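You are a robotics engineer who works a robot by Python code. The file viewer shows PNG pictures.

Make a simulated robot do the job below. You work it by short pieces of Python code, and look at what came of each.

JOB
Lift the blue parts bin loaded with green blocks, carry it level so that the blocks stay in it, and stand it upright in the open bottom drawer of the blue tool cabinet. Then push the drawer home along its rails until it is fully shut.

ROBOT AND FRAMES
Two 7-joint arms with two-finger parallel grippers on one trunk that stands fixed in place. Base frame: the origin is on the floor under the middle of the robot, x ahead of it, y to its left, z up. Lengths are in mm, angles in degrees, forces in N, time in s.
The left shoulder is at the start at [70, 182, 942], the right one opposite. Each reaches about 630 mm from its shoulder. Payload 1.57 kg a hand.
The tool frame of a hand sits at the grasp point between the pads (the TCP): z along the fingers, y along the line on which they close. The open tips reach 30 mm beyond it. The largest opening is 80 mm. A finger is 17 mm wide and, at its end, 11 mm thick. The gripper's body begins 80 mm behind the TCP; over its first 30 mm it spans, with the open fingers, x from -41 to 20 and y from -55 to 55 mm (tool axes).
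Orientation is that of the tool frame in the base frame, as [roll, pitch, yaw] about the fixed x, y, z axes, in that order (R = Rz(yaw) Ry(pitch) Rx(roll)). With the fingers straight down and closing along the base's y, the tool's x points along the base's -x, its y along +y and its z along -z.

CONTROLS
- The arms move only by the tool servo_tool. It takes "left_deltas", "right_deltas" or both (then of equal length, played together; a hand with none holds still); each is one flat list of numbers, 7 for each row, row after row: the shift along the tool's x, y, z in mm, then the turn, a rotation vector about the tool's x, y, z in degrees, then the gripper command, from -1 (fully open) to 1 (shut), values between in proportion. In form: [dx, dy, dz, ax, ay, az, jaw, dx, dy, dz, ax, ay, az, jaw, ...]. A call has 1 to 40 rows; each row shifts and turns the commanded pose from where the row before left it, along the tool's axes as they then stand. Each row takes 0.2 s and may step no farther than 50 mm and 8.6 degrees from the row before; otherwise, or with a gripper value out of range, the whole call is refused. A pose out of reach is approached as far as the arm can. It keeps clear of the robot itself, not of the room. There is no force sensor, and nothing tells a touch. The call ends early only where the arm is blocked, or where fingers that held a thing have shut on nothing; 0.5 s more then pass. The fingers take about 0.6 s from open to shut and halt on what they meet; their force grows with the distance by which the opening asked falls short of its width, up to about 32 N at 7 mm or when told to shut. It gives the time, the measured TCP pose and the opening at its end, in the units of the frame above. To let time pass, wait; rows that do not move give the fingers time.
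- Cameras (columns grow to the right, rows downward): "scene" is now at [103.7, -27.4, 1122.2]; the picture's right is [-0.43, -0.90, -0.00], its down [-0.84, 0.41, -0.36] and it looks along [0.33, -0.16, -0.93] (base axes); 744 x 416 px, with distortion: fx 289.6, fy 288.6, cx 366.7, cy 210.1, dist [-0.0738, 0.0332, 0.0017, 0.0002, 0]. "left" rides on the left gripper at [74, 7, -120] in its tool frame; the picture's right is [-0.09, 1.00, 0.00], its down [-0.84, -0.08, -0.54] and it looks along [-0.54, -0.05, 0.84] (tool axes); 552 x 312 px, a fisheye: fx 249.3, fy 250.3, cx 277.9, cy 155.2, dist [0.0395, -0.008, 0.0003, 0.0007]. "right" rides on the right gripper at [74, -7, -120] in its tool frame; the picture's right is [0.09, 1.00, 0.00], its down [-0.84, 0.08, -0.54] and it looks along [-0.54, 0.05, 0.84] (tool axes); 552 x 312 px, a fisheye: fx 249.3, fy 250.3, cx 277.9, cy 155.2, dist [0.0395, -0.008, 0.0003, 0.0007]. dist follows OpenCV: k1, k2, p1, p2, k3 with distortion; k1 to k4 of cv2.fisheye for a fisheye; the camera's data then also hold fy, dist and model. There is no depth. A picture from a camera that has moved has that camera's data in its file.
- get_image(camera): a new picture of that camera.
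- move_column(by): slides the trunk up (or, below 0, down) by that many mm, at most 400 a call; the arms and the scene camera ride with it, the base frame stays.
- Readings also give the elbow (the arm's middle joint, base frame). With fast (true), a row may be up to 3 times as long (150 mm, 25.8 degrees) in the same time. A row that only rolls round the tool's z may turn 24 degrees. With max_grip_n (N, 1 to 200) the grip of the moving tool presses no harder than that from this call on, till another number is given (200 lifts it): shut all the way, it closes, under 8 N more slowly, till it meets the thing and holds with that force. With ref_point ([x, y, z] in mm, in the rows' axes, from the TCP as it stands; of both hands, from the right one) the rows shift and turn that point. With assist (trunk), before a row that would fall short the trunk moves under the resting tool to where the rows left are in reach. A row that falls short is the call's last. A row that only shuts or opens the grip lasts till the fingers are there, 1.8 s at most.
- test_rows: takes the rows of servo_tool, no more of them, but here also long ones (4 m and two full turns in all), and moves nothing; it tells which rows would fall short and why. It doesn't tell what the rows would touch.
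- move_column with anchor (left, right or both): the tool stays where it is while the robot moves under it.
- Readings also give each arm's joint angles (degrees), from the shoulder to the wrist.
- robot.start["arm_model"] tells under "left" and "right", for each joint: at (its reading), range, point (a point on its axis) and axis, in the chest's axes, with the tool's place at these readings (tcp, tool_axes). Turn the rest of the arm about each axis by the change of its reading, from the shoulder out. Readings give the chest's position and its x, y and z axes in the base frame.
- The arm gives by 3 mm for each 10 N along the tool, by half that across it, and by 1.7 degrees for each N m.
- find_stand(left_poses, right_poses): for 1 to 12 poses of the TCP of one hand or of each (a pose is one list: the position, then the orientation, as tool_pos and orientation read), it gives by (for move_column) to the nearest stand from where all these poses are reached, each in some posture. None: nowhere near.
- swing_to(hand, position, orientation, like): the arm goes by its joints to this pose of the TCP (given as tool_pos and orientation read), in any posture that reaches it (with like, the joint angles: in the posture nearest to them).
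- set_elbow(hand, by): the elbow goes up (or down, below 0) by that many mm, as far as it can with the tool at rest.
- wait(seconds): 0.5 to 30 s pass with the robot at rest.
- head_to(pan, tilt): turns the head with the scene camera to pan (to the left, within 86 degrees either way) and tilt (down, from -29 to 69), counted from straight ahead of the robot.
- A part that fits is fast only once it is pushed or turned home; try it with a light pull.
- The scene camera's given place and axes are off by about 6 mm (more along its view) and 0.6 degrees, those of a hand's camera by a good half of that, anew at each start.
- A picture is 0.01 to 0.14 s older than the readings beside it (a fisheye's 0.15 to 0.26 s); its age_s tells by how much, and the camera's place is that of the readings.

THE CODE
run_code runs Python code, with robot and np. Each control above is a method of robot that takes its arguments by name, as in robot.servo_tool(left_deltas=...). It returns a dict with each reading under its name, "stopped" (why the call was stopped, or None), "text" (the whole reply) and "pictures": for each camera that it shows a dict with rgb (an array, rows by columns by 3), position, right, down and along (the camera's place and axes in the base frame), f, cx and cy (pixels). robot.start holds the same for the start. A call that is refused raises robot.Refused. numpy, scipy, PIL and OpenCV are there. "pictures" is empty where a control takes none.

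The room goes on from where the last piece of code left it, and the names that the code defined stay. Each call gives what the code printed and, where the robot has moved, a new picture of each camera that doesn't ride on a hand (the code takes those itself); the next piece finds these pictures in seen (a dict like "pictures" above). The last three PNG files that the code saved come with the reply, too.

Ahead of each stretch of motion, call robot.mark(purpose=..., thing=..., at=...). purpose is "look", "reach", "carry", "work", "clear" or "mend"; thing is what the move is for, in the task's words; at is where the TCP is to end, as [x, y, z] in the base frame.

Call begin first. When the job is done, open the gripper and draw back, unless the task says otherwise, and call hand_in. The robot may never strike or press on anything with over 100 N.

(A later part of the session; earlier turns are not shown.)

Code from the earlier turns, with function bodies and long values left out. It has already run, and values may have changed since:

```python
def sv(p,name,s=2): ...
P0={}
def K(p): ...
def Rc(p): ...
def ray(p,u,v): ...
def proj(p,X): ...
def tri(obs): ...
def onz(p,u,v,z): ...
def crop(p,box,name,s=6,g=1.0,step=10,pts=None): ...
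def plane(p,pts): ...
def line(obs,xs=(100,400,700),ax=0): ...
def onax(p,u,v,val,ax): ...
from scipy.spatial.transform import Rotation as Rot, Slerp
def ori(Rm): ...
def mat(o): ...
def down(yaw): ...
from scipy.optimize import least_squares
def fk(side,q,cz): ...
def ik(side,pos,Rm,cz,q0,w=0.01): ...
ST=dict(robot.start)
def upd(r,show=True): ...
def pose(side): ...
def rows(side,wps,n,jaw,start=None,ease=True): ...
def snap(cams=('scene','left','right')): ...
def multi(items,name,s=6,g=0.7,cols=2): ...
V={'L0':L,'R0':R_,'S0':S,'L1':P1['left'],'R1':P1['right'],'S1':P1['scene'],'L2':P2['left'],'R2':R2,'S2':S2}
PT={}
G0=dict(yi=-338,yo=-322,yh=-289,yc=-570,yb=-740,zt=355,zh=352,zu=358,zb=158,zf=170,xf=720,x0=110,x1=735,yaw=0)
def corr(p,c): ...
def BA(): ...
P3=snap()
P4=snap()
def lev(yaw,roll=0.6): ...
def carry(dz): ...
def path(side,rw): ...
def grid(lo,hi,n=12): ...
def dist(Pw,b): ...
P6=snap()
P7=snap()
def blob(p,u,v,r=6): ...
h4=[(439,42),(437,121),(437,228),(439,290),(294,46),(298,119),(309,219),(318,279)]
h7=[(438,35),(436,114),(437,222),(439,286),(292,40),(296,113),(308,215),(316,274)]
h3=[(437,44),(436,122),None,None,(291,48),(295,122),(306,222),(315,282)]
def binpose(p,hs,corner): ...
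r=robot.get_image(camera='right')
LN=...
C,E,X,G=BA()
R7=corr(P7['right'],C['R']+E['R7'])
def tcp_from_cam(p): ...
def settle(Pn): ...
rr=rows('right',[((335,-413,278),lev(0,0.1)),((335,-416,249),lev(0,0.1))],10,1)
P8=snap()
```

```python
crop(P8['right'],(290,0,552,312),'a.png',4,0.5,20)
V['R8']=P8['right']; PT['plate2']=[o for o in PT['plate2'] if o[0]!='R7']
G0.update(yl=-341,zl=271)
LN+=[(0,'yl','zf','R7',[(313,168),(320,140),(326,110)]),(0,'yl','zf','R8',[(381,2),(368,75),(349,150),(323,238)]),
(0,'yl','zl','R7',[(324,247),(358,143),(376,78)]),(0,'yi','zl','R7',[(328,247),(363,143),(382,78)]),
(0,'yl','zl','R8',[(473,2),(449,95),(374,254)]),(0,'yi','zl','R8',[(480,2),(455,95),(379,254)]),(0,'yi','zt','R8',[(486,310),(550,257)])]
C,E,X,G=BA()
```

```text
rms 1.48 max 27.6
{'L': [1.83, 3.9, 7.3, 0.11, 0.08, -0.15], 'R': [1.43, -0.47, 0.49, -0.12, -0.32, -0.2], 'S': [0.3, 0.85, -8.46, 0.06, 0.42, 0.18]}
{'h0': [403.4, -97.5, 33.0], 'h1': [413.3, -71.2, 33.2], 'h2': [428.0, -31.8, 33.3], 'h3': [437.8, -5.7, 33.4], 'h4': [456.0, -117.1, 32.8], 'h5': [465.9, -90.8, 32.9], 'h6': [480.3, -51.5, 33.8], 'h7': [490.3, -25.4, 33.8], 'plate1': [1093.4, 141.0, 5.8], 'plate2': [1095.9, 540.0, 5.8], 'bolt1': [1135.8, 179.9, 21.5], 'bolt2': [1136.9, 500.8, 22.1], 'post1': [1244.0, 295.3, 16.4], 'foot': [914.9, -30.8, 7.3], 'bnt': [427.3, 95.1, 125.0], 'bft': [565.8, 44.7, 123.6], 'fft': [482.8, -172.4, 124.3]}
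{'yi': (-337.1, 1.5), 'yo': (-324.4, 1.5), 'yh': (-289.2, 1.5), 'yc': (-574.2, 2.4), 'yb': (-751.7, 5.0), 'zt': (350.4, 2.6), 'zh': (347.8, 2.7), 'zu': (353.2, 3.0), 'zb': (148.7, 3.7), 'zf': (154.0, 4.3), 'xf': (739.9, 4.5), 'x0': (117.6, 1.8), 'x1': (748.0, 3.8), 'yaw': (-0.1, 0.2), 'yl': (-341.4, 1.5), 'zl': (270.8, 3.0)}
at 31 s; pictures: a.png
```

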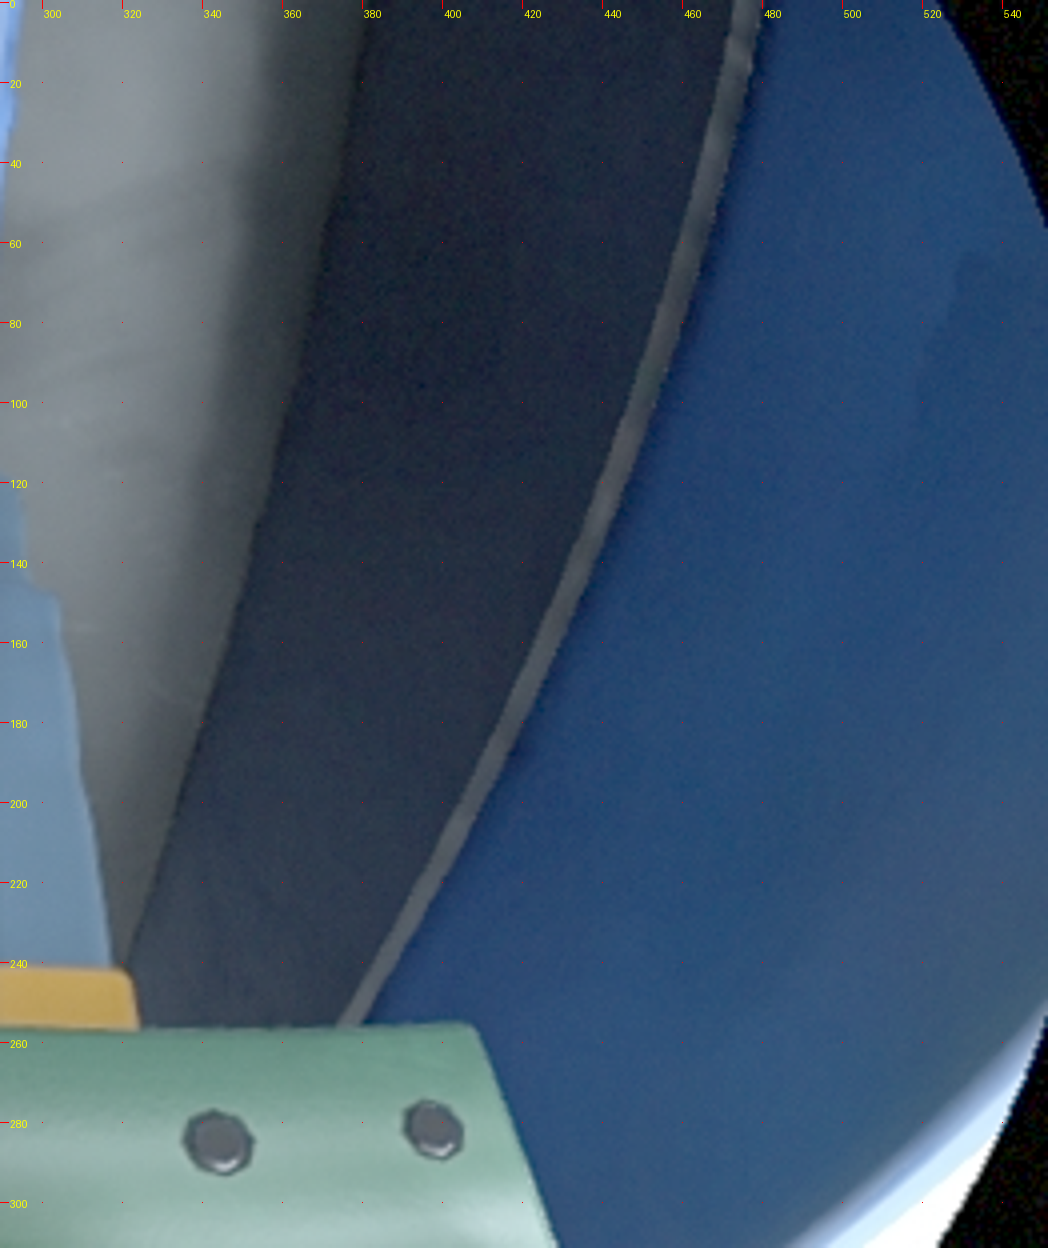

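```python
robot.mark(purpose='carry',thing='blue parts bin',at=[337,-417,246])
upd(robot.servo_tool(right_deltas=[0,0,2,-0.1,0,0,1, 0,0,2,-0.1,0,0,1, 0,0,1,0,0,0,1]))
P9=snap(); settle(P9)
crop(P9['right'],(0,0,552,312),'right.png',2,0.6,50)
for n in PT:
    for v,q,s in PT[n]:
        e=proj(corr(V[v],C[v[0]]+E[v]),X[n])[0]-q
        if np.abs(e).max()>2.5*s: print(n,v,e.round(1))
```

```text
stopped: None t 31.4
   right_tool_pos [338.2, -417.5, 250.3]
   right_orientation [-178.6, -0.1, 179.8]
   right_gripper_width 2.5
   right_joint angles [46.5, 54.2, -74.4, 42.3, 87.4, -57.8, -14.3]
   right_elbow [178.5, -348.6, 563.8]
   left_tool_pos [253.7, 258.9, 339.3]
   chest position [0.5, 0.3, 662.3]
settled [337.0, -417.3, 250.4] [-178.75, -0.02, 179.92]
plate1 R7 [-27.6   1.6]
at 31 s; pictures: scene, right.png
```

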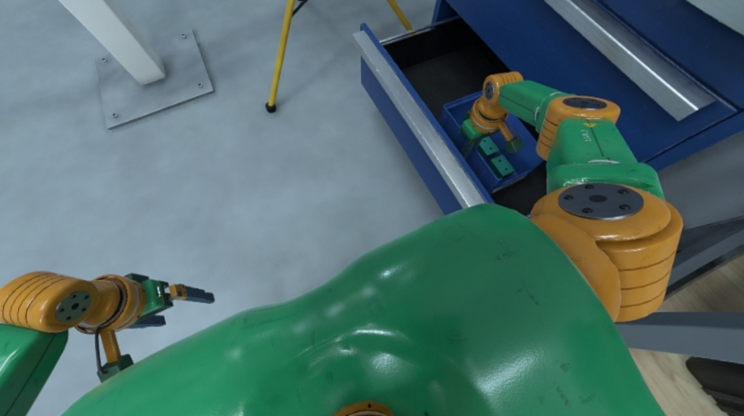

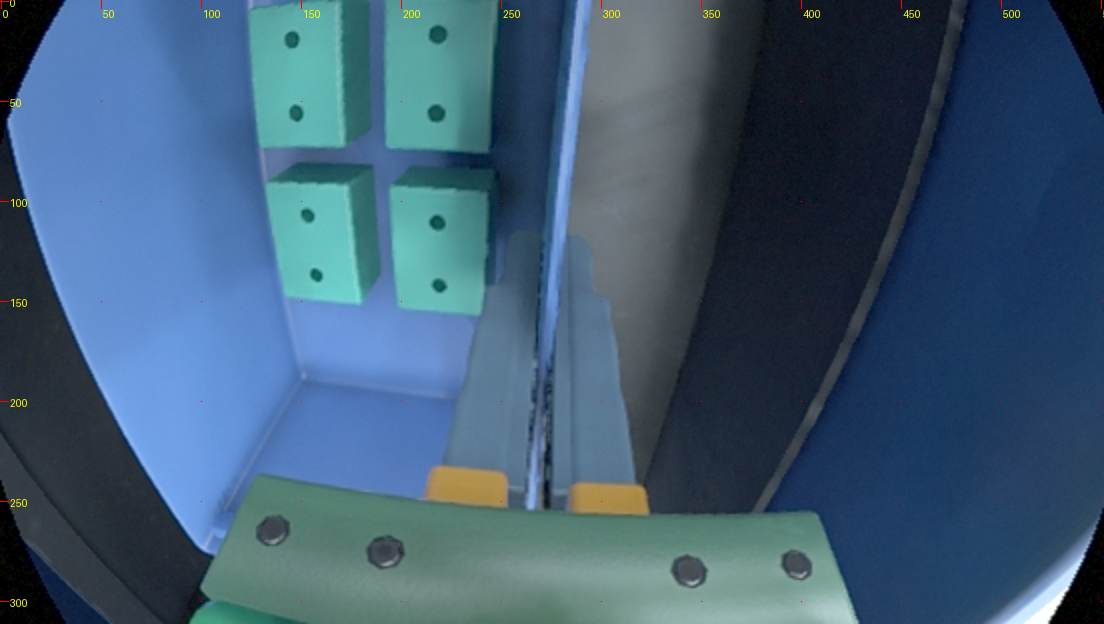

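```python
PT['plate1']=[o for o in PT['plate1'] if o[0]!='R7']
C,E,X,G=BA()
def push(th,ps): return Rot.from_euler('xz',[-th,ps],degrees=True).as_matrix()@down(0)
RP=push(55,18)
W=[((337,-417.3,320),lev(0,0.8)),((340,-400,395),push(6,2)),((350,-325,418),push(24,8)),((362,-245,380),push(42,14)),((370,-228,305),push(53,17)),((372,-262,268),RP)]
rr=rows('right',W,26,0.2)
A=np.array(rr).reshape(-1,7); A[10:18,6]=np.linspace(0.3,1,8); A[18:,6]=1; rr=A.ravel().tolist()
HAND=np.r_[grid((-9,-12,10),(9,12,30),5),grid((-9,-20,-80),(9,20,10),8),grid((-41,-55,-130),(20,55,-80),8),grid((-45,-45,-240),(45,45,-130),6),grid((55,-30,-145),(95,15,-100),4)]
OB={'front':((115,-338,148),(748,-324,352)),'handle':((135,-324,320),(730,-288,350)),'cab':((90,-1000,350),(770,-572,1000)),'h2':((135,-570,520),(725,-535,560))}
for i,(p,Rm) in enumerate(path('right',rr)): print(i,p.round(0),A[i,6].round(1),{k:round(dist(HAND@Rm.T+p,b)) for k,b in OB.items()})
rp=rows('right',[((372,-555,268),RP)],12,1,start=(np.array([372,-262,268.]),RP))
print(robot.test_rows(right_deltas=rr+rp)['text'])
q=np.array(ST['right_joint angles'])
for p,Rm in path('right',rr+rp)[1::3]:
    q,e=ik('right',p,Rm,662,q); print(p.round(0),q.round(0),round(e,1),fk('right',q,662)[2][3].round(0))
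print('handle gap when pushing',dist(HAND@RP.T+[372,-294,268],OB['handle']))
```

```text
rms 0.67 max 4.8
{'L': [1.64, 3.85, 6.98, 0.09, 0.08, -0.15], 'R': [1.58, -0.44, 0.08, -0.11, -0.33, -0.22], 'S': [0.53, 0.94, -8.69, 0.07, 0.41, 0.19]}
{'h0': [403.3, -97.7, 33.4], 'h1': [413.1, -71.4, 33.5], 'h2': [427.9, -32.0, 33.6], 'h3': [437.7, -5.9, 33.8], 'h4': [455.9, -117.4, 33.2], 'h5': [465.8, -91.0, 33.3], 'h6': [480.2, -51.7, 34.2], 'h7': [490.2, -25.6, 34.1], 'plate1': [1094.9, 140.6, 5.5], 'plate2': [1096.3, 539.9, 5.8], 'bolt1': [1135.6, 179.6, 22.1], 'bolt2': [1136.8, 500.5, 22.6], 'post1': [1243.7, 295.0, 17.0], 'foot': [914.7, -31.1, 7.8], 'bnt': [427.1, 94.9, 125.4], 'bft': [565.6, 44.5, 124.0], 'fft': [482.6, -172.6, 124.7]}
{'yi': (-337.1, 1.5), 'yo': (-324.5, 1.5), 'yh': (-289.3, 1.5), 'yc': (-574.5, 2.4), 'yb': (-751.2, 4.9), 'zt': (350.9, 2.6), 'zh': (348.3, 2.7), 'zu': (353.4, 3.0), 'zb': (149.4, 3.7), 'zf': (154.9, 4.2), 'xf': (739.3, 4.5), 'x0': (117.4, 1.8), 'x1': (747.6, 3.8), 'yaw': (-0.1, 0.2), 'yl': (-341.3, 1.5), 'zl': (271.4, 3.0)}
right max step 27.8 6.4
0 [ 337. -417.  252.] 0.2 {'front': 22, 'handle': 36, 'cab': 102, 'h2': 82}
1 [ 337. -417.  258.] 0.2 {'front': 22, 'handle': 36, 'cab': 101, 'h2': 80}
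2 [ 337. -417.  267.] 0.2 {'front': 23, 'handle': 37, 'cab': 101, 'h2': 78}
3 [ 337. -417.  279.] 0.2 {'front': 24, 'handle': 38, 'cab': 101, 'h2': 76}
4 [ 337. -417.  294.] 0.2 {'front': 31, 'handle': 44, 'cab': 101, 'h2': 76}
5 [ 337. -417.  312.] 0.2 {'front': 45, 'handle': 55, 'cab': 101, 'h2': 76}
6 [ 337. -417.  333.] 0.2 {'front': 58, 'handle': 72, 'cab': 102, 'h2': 77}
7 [ 338. -413.  359.] 0.2 {'front': 55, 'handle': 69, 'cab': 107, 'h2': 78}
8 [ 339. -406.  384.] 0.2 {'front': 53, 'handle': 66, 'cab': 117, 'h2': 83}
9 [ 341. -396.  398.] 0.2 {'front': 52, 'handle': 64, 'cab': 130, 'h2': 97}
10 [ 343. -378.  408.] 0.3 {'front': 41, 'handle': 54, 'cab': 155, 'h2': 120}
11 [ 346. -352.  415.] 0.4 {'front': 33, 'handle': 41, 'cab': 190, 'h2': 153}
12 [ 350. -327.  418.] 0.5 {'front': 34, 'handle': 36, 'cab': 221, 'h2': 187}
13 [ 353. -302.  415.] 0.6 {'front': 35, 'handle': 32, 'cab': 244, 'h2': 220}
14 [ 356. -276.  405.] 0.7 {'front': 40, 'handle': 23, 'cab': 268, 'h2': 254}
15 [ 360. -255.  391.] 0.8 {'front': 46, 'handle': 22, 'cab': 287, 'h2': 284}
16 [ 363. -243.  377.] 0.9 {'front': 51, 'handle': 19, 'cab': 298, 'h2': 301}
17 [ 365. -236.  357.] 1.0 {'front': 56, 'handle': 20, 'cab': 304, 'h2': 317}
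18 [ 368. -231.  334.] 1.0 {'front': 61, 'handle': 25, 'cab': 310, 'h2': 333}
19 [ 369. -228.  314.] 1.0 {'front': 63, 'handle': 31, 'cab': 315, 'h2': 346}
20 [ 370. -229.  299.] 1.0 {'front': 62, 'handle': 39, 'cab': 316, 'h2': 354}
21 [ 371. -237.  288.] 1.0 {'front': 55, 'handle': 37, 'cab': 311, 'h2': 353}
22 [ 372. -247.  279.] 1.0 {'front': 45, 'handle': 36, 'cab': 303, 'h2': 348}
23 [ 372. -255.  273.] 1.0 {'front': 36, 'handle': 36, 'cab': 297, 'h2': 344}
24 [ 372. -260.  269.] 1.0 {'front': 31, 'handle': 37, 'cab': 293, 'h2': 341}
25 [ 372. -262.  268.] 1.0 {'front': 29, 'handle': 36, 'cab': 291, 'h2': 340}
right max step 37.9 0.0
right hand would fall short: row 37 (row 37: the arm is stretched; short by 8.0 mm and 0.0 degrees; the last pose is in reach with the trunk moved by -100.0 mm; with assist the robot looks for a place from which the rows are in reach)
[ 337. -417.  258.] [ 47.  57. -75.  46.  87. -59. -12.] 0.0 [ 175. -352.  572.]
[ 337. -417.  294.] [ 50.  64. -74.  58.  86. -64.  -7.] 0.0 [ 161. -369.  594.]
[ 338. -413.  359.] [ 57.  73. -72.  75.  82. -75.   1.] 0.0 [ 143. -384.  623.]
[ 343. -378.  408.] [ 64.  74. -70.  96.  71. -88.  17.] 0.0 [ 144. -386.  634.]
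[ 353. -302.  415.] [  66.   56.  -77.  111.   54. -108.   41.] 0.0 [ 199. -351.  611.]
[ 363. -243.  377.] [  64.   34.  -91.  102.   41. -115.   53.] 0.0 [ 244. -284.  578.]
[ 369. -228.  314.] [  56.   19. -101.   79.   31. -108.   56.] 0.0 [ 245. -230.  540.]
[ 372. -247.  279.] [  52.   16. -105.   67.   27. -100.   56.] 0.0 [ 235. -221.  524.]
[ 372. -262.  268.] [  50.   17. -106.   64.   25.  -96.   56.] 0.0 [ 232. -225.  521.]
[ 372. -305.  268.] [  51.   25. -107.   69.   24.  -92.   55.] 0.0 [ 227. -256.  528.]
[ 372. -408.  268.] [  52.   40. -109.   67.   22.  -76.   51.] 0.0 [ 207. -307.  546.]
[ 372. -512.  268.] [  49.   44. -109.   44.   24.  -50.   44.] 0.0 [ 195. -319.  546.]
[ 372. -555.  268.] [  44.   35. -103.   12.   32.  -30.   29.] 3.0 [ 198. -290.  521.]
handle gap when pushing 17.288413315128
at 31 s; pictures: scene
```

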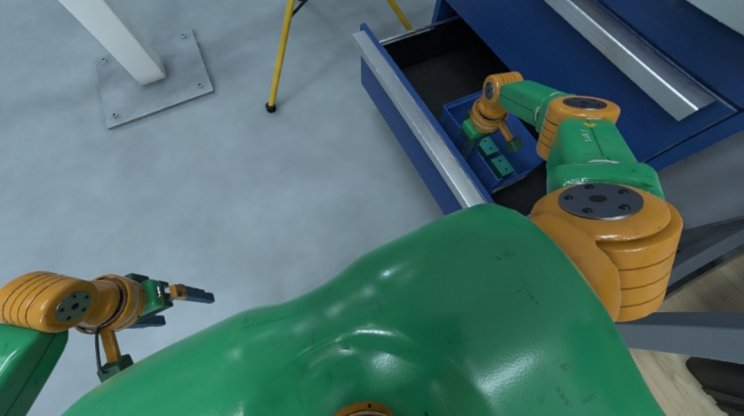

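```python
RP=push(55,24)
W=[((337,-417.3,320),lev(0,0.8)),((338,-400,400),push(6,2)),((342,-325,424),push(23,10)),((347,-240,386),push(40,18)),((350,-222,310),push(52,23)),((350,-262,272),RP)]
rr=rows('right',W,24,0.2)
A=np.array(rr).reshape(-1,7); A[9:17,6]=np.linspace(0.3,1,8); A[17:,6]=1; rr=A.ravel().tolist()
rp=rows('right',[((350,-560,270),RP)],12,1,start=(np.array([350,-262,272.]),RP))
t=robot.test_rows(right_deltas=rr+rp)['text']; print(t)
print({k:round(min(dist(HAND@Rm.T+p,b) for p,Rm in path('right',rr))) for k,b in OB.items()})
if 'every row' in t:
    robot.mark(purpose='clear',thing='blue parts bin',at=[337,-417,320])
    upd(robot.servo_tool(right_deltas=[0,0,-3,0,0,0,1, 0,0,0,0,0,0,0.2]))
    P10=snap(); settle(P10); crop(P10['right'],(0,0,552,312),'right.png',2,0.6,50)
```

```text
right max step 31.5 7.0
right max step 38.6 0.0
every row is in reach
{'front': 22, 'handle': 25, 'cab': 101, 'h2': 76}
stopped: None t 32.2
   right_tool_pos [336.3, -417.8, 247.8]
   right_orientation [-179.6, -0.2, 179.8]
   right_gripper_width 31.9
   right_joint angles [46.2, 53.3, -73.7, 39.8, 88.9, -58.0, -16.9]
   right_elbow [182.2, -345.8, 560.8]
   left_tool_pos [254.9, 259.3, 339.5]
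   chest position [2.5, -2.2, 662.9]
settled [337.1, -418.7, 247.5] [-179.81, -0.17, 179.83]
at 32 s; pictures: scene, right.png
```

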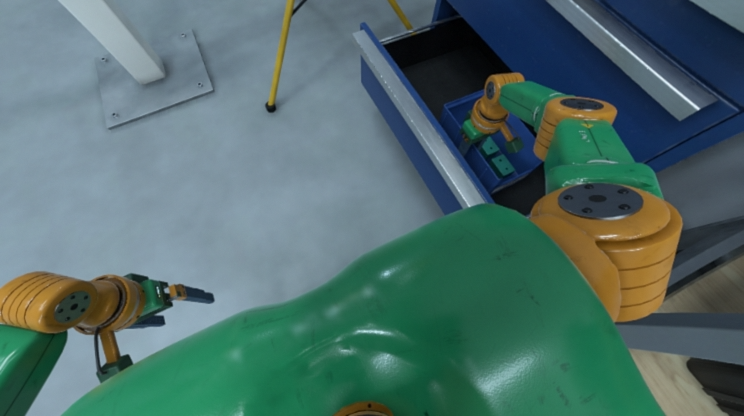

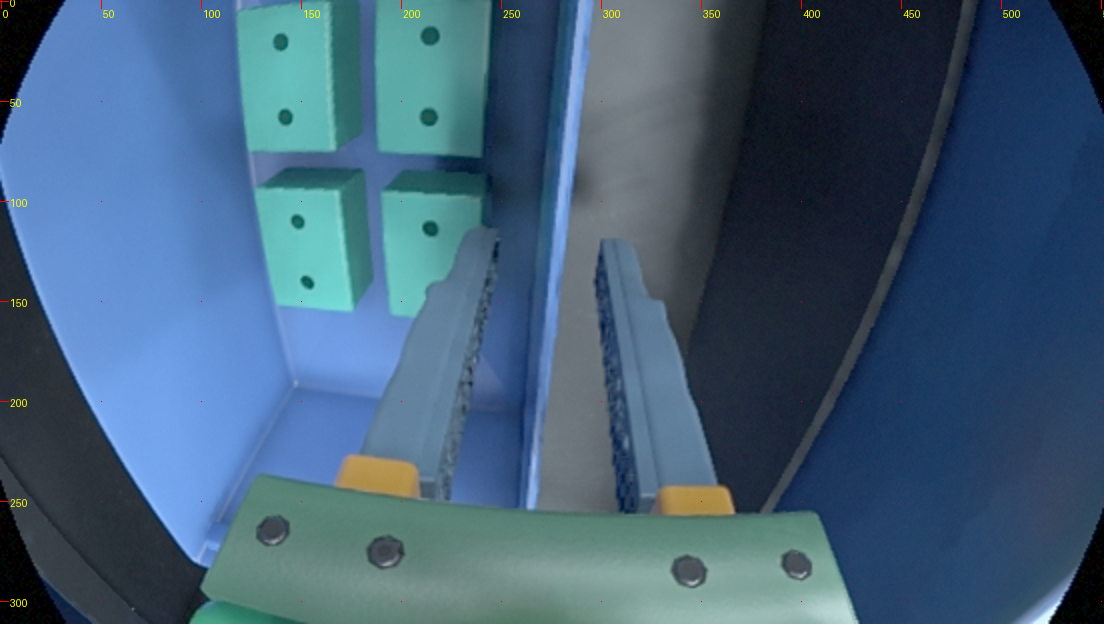

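```python
W[0]=((337,-418.3,320),lev(0,0.2))
rr=rows('right',W,24,0.2)
A=np.array(rr).reshape(-1,7); A[9:17,6]=np.linspace(0.3,1,8); A[17:,6]=1; rr=A.ravel().tolist()
robot.mark(purpose='reach',thing='bottom drawer',at=[350,-262,272])
upd(robot.servo_tool(right_deltas=rr))
P11=snap(); settle(P11); crop(P11['right'],(0,0,552,312),'right.png',2,0.7,50); sv(P11['scene'],'scene.png')
```

```text
right max step 31.7 7.0
stopped: None t 37.4
   right_tool_pos [349.1, -260.0, 272.2]
   right_orientation [-125.1, 0.1, -156.1]
   right_gripper_width 0.2
   right_joint angles [58.0, 20.0, -122.5, 80.6, 32.4, -96.9, 67.8]
   right_elbow [242.8, -238.3, 540.0]
   left_tool_pos [255.0, 259.5, 339.2]
   chest position [-0.4, 1.2, 662.4]
settled [348.9, -259.9, 272.3] [-124.99, 0.17, -156.07]
at 37 s; pictures: scene, right.png, scene.png
```

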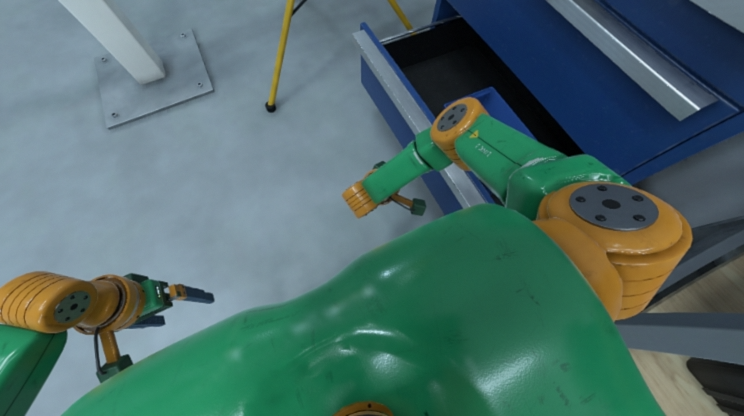

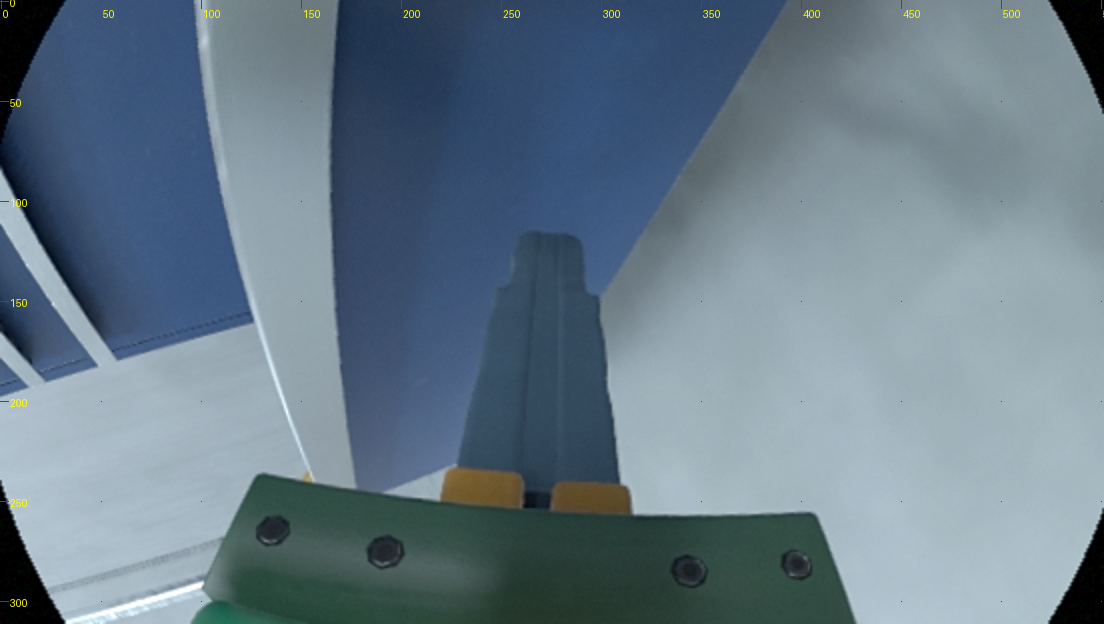

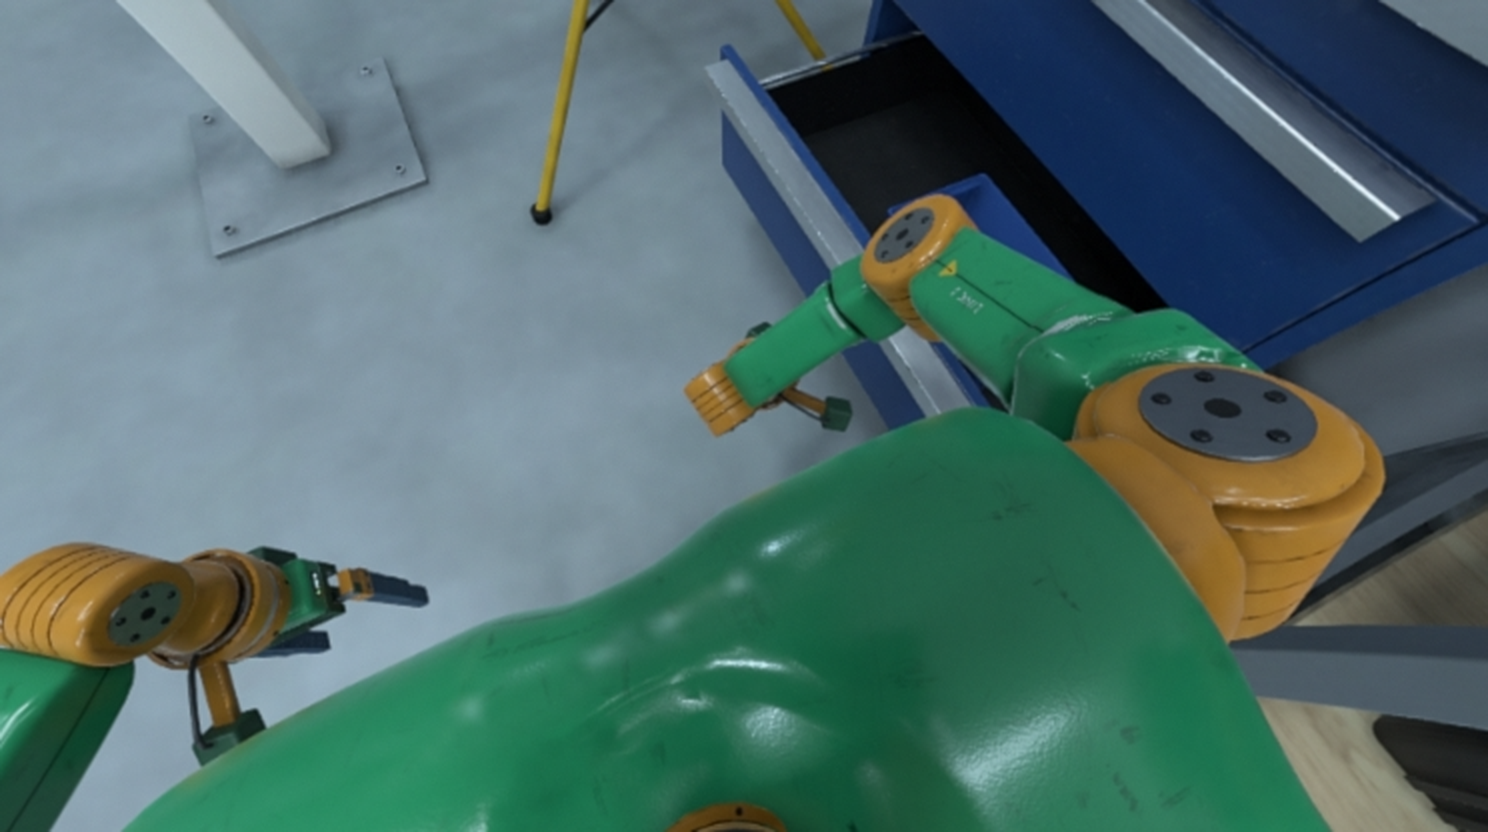

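```python
R11=corr(P11['right'],C['R'])
print('handle low',[onax(R11,*q,-289,1) for q in [(168,2),(165,100),(177,240)]],'top',[onax(R11,*q,-289,1) for q in [(101,20),(127,160)]],'panel bottom',[onax(R11,*q,-324.5,1) for q in [(392,2),(300,146)]])
print('gap',dist(HAND@RP.T+[350,-294,268],OB['handle']))
rp=rows('right',[((349,-285,268),RP),((349,-320,268),RP),((349,-545,268),RP)],28,1)
t=robot.test_rows(right_deltas=rp)['text']; print(t)
robot.mark(purpose='work',thing='bottom drawer',at=[349,-545,268])
if 'every row' in t: upd(robot.servo_tool(right_deltas=rp))
P12=snap(); settle(P12); crop(P12['right'],(0,0,552,312),'right.png',2,0.7,50); sv(P12['scene'],'scene.png')
```

```text
handle low [array([ 279.4, -289. ,  327. ]), array([ 327., -289.,  327.]), array([ 557.7, -289. ,  327.8])] top [array([ 283.5, -289. ,  350.4]), array([ 366.4, -289. ,  351.4])] panel bottom [array([ 272.8, -324.5,  145.3]), array([ 478.4, -324.5,  149.1])]
gap 14.473637384505025
right max step 16.0 0.1
every row is in reach
stopped: None t 43.4
   right_tool_pos [350.7, -539.9, 268.4]
   right_orientation [-125.2, -0.2, -156.0]
   right_gripper_width 0.2
   right_joint angles [50.6, 51.8, -119.1, 49.3, 16.7, -42.4, 53.7]
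   right_elbow [180.6, -340.4, 558.5]
   left_tool_pos [254.5, 260.4, 340.2]
   chest position [0.2, 1.6, 663.2]
settled [350.3, -540.2, 268.6] [-125.26, -0.15, -155.96]
at 43 s; pictures: scene, right.png, scene.png
```

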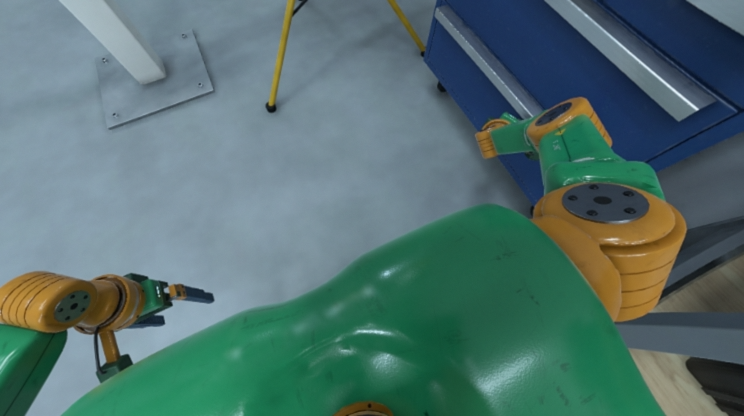

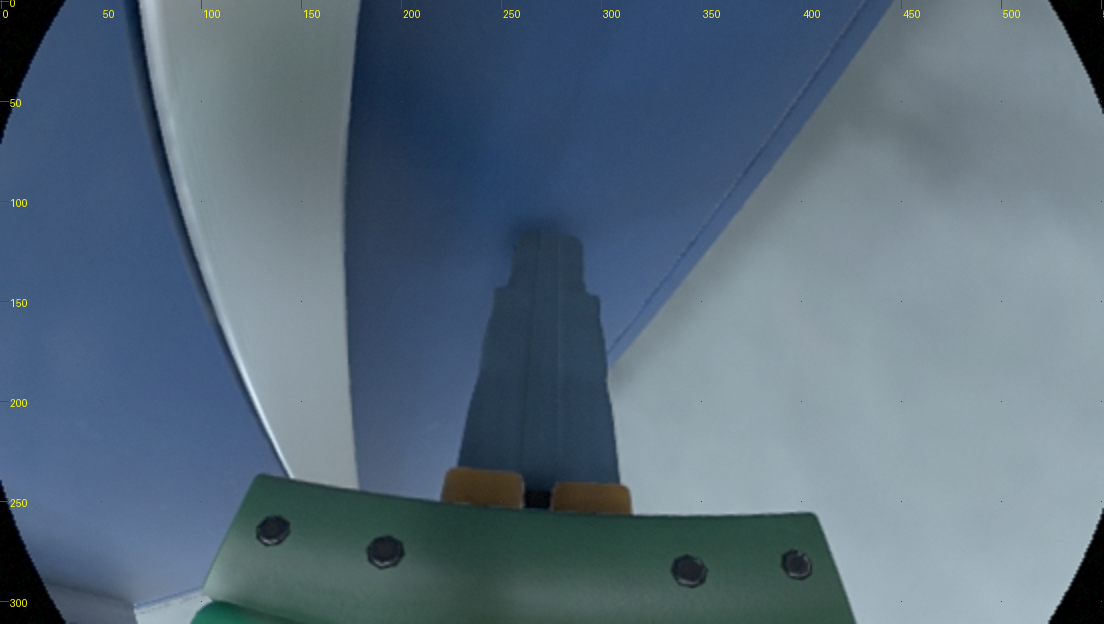

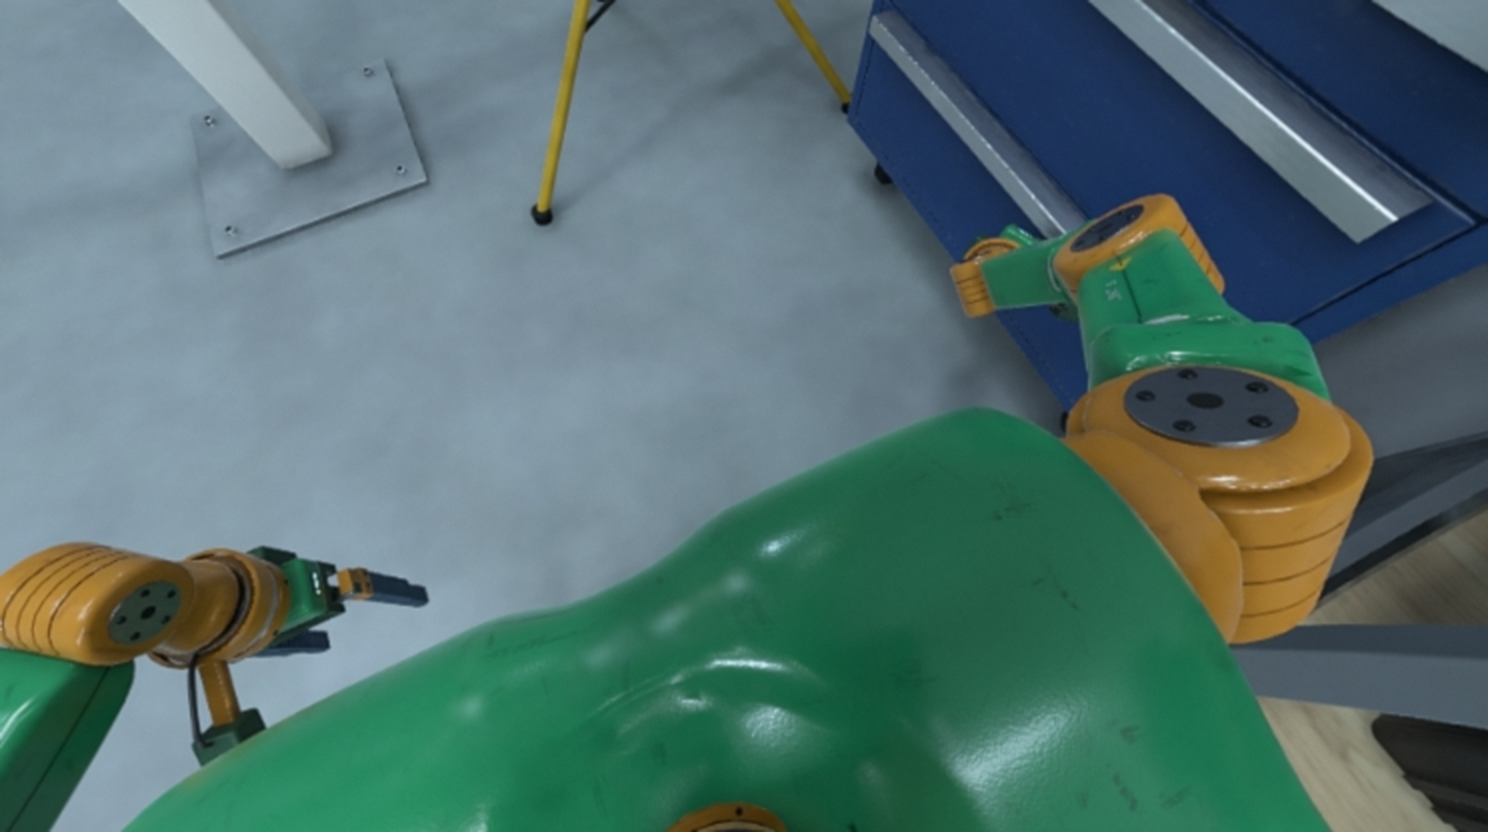

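```python
p,Rm=pose('right')
robot.mark(purpose='work',thing='bottom drawer',at=[350,-545,268])
rp=rows('right',[(p+[0,-5,0],Rm)],3,1,ease=False)
upd(robot.servo_tool(right_deltas=rp))
P13=snap(); settle(P13); crop(P13['right'],(0,0,552,312),'right.png',2,0.7,50); crop(P13['scene'],(410,0,560,130),'a.png',7,0.6,20)
```

```text
right max step 1.7 0.0
stopped: None t 44.2
   right_tool_pos [350.6, -540.1, 268.5]
   right_orientation [-125.6, -0.2, -155.8]
   right_gripper_width 0.2
   right_joint angles [50.4, 51.7, -119.0, 48.6, 16.9, -41.5, 53.5]
   right_elbow [181.2, -340.7, 559.0]
   left_tool_pos [254.1, 260.0, 339.0]
   chest position [0.6, 3.1, 662.4]
settled [350.1, -540.5, 269.0] [-125.52, -0.08, -155.68]
at 44 s; pictures: scene, right.png, a.png
```

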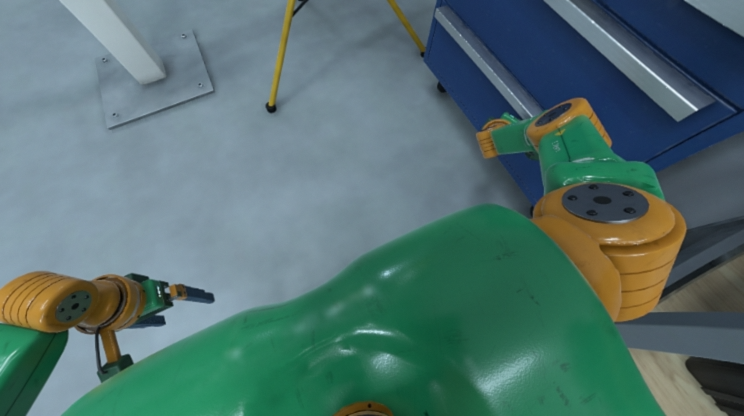

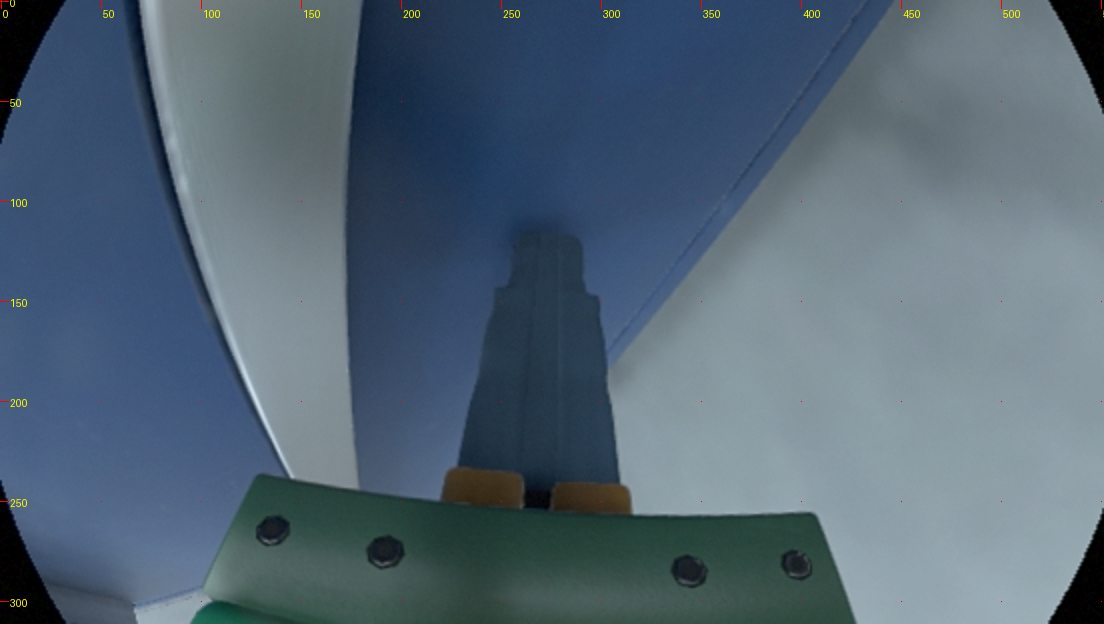

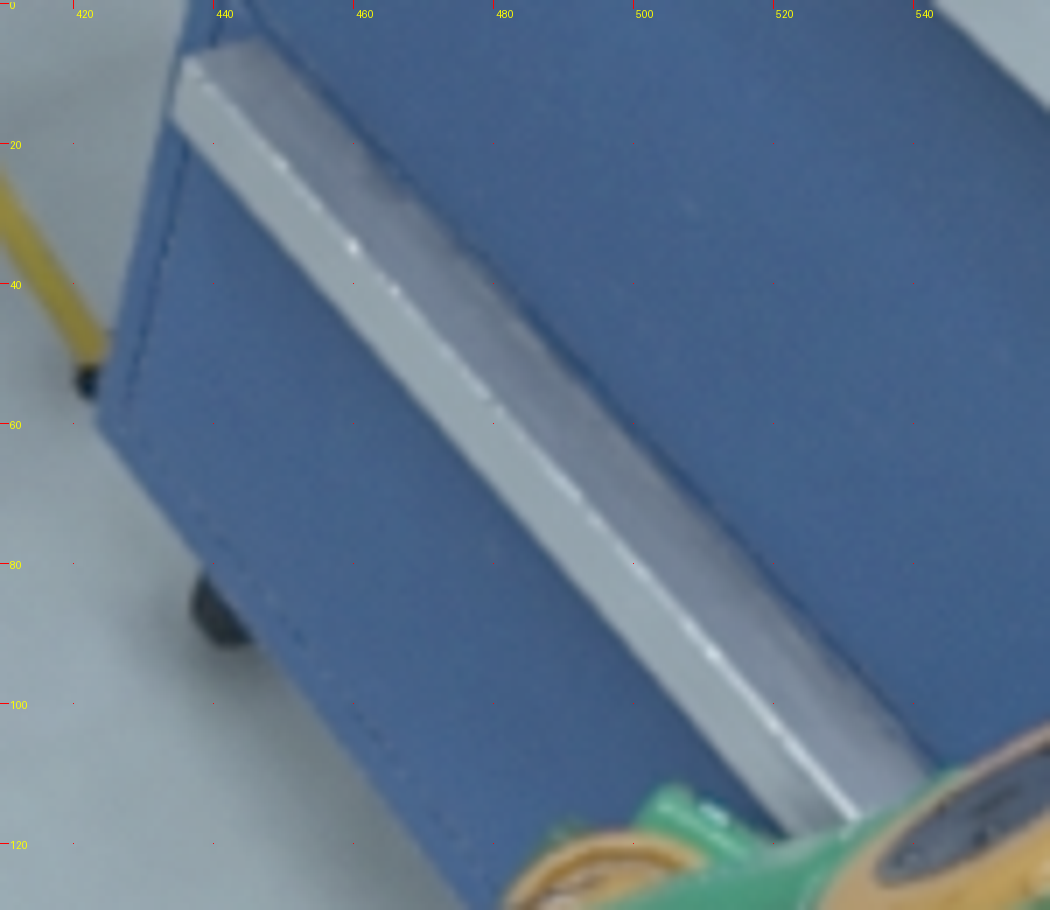

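```python
p,Rm=pose('right')
rp=rows('right',[((349,-470,270),Rm),((345,-375,295),Rm)],11,1)
A=np.array(rp).reshape(-1,7); A[5:,6]=np.linspace(0.7,-1,6); rp=A.ravel().tolist()
robot.mark(purpose='clear',thing='bottom drawer',at=[345,-384,295])
upd(robot.servo_tool(right_deltas=rp))
P14=snap(); settle(P14); crop(P14['right'],(0,0,552,312),'right.png',2,0.7,50); crop(P14['scene'],(410,0,560,130),'a.png',7,0.6,20)
```

```text
right max step 23.7 0.0
stopped: None t 46.7
   right_tool_pos [346.4, -384.7, 291.9]
   right_orientation [-124.9, 0.1, -155.8]
   right_gripper_width 80.2
   right_joint angles [59.9, 47.8, -120.1, 91.0, 18.6, -85.2, 59.4]
   right_elbow [203.4, -329.4, 571.5]
   left_tool_pos [254.0, 260.7, 340.2]
   chest position [2.0, -0.5, 662.5]
settled [347.1, -386.6, 292.4] [-124.96, 0.03, -155.85]
at 47 s; pictures: scene, right.png, a.png
```

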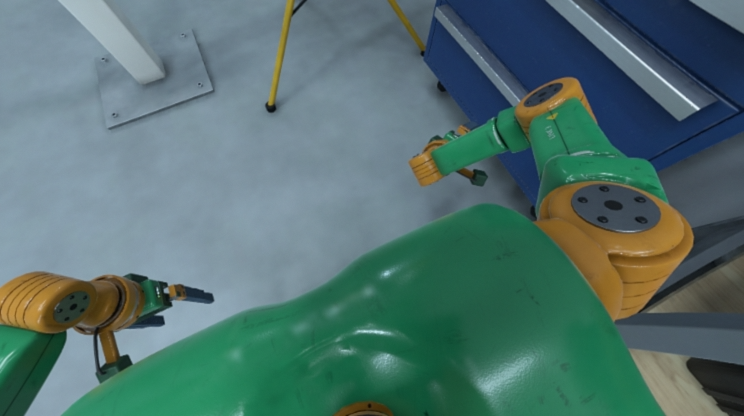

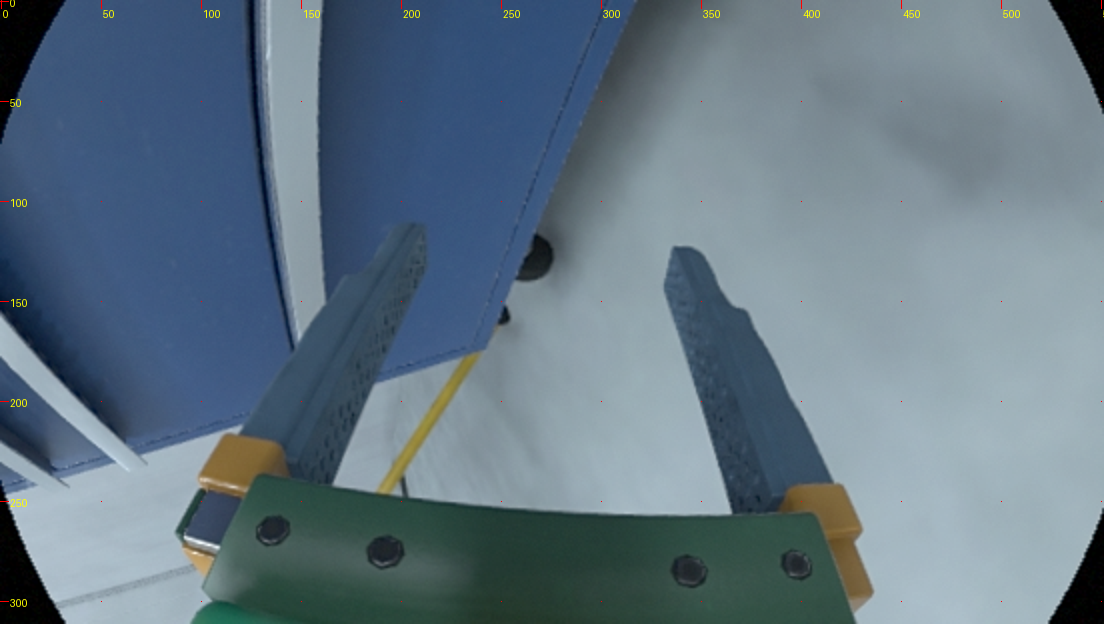

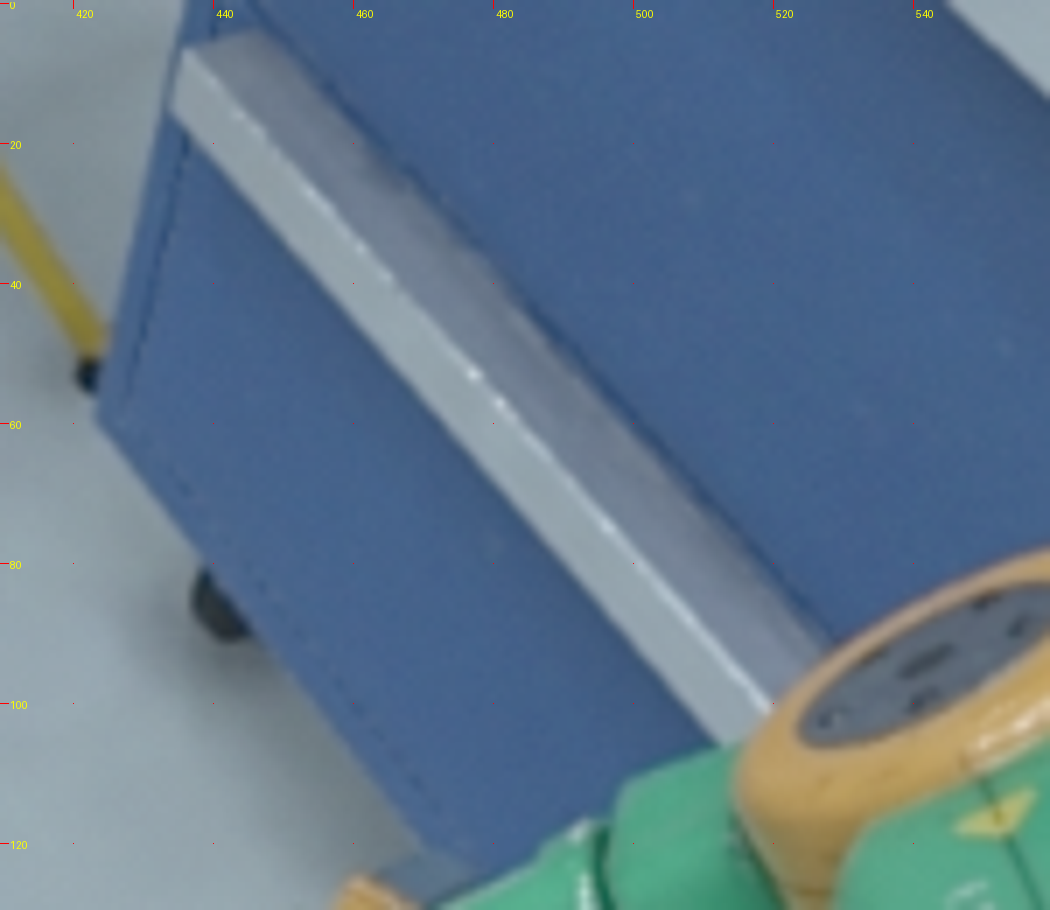

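Request:
hand_in()

```text
Handed in.
```

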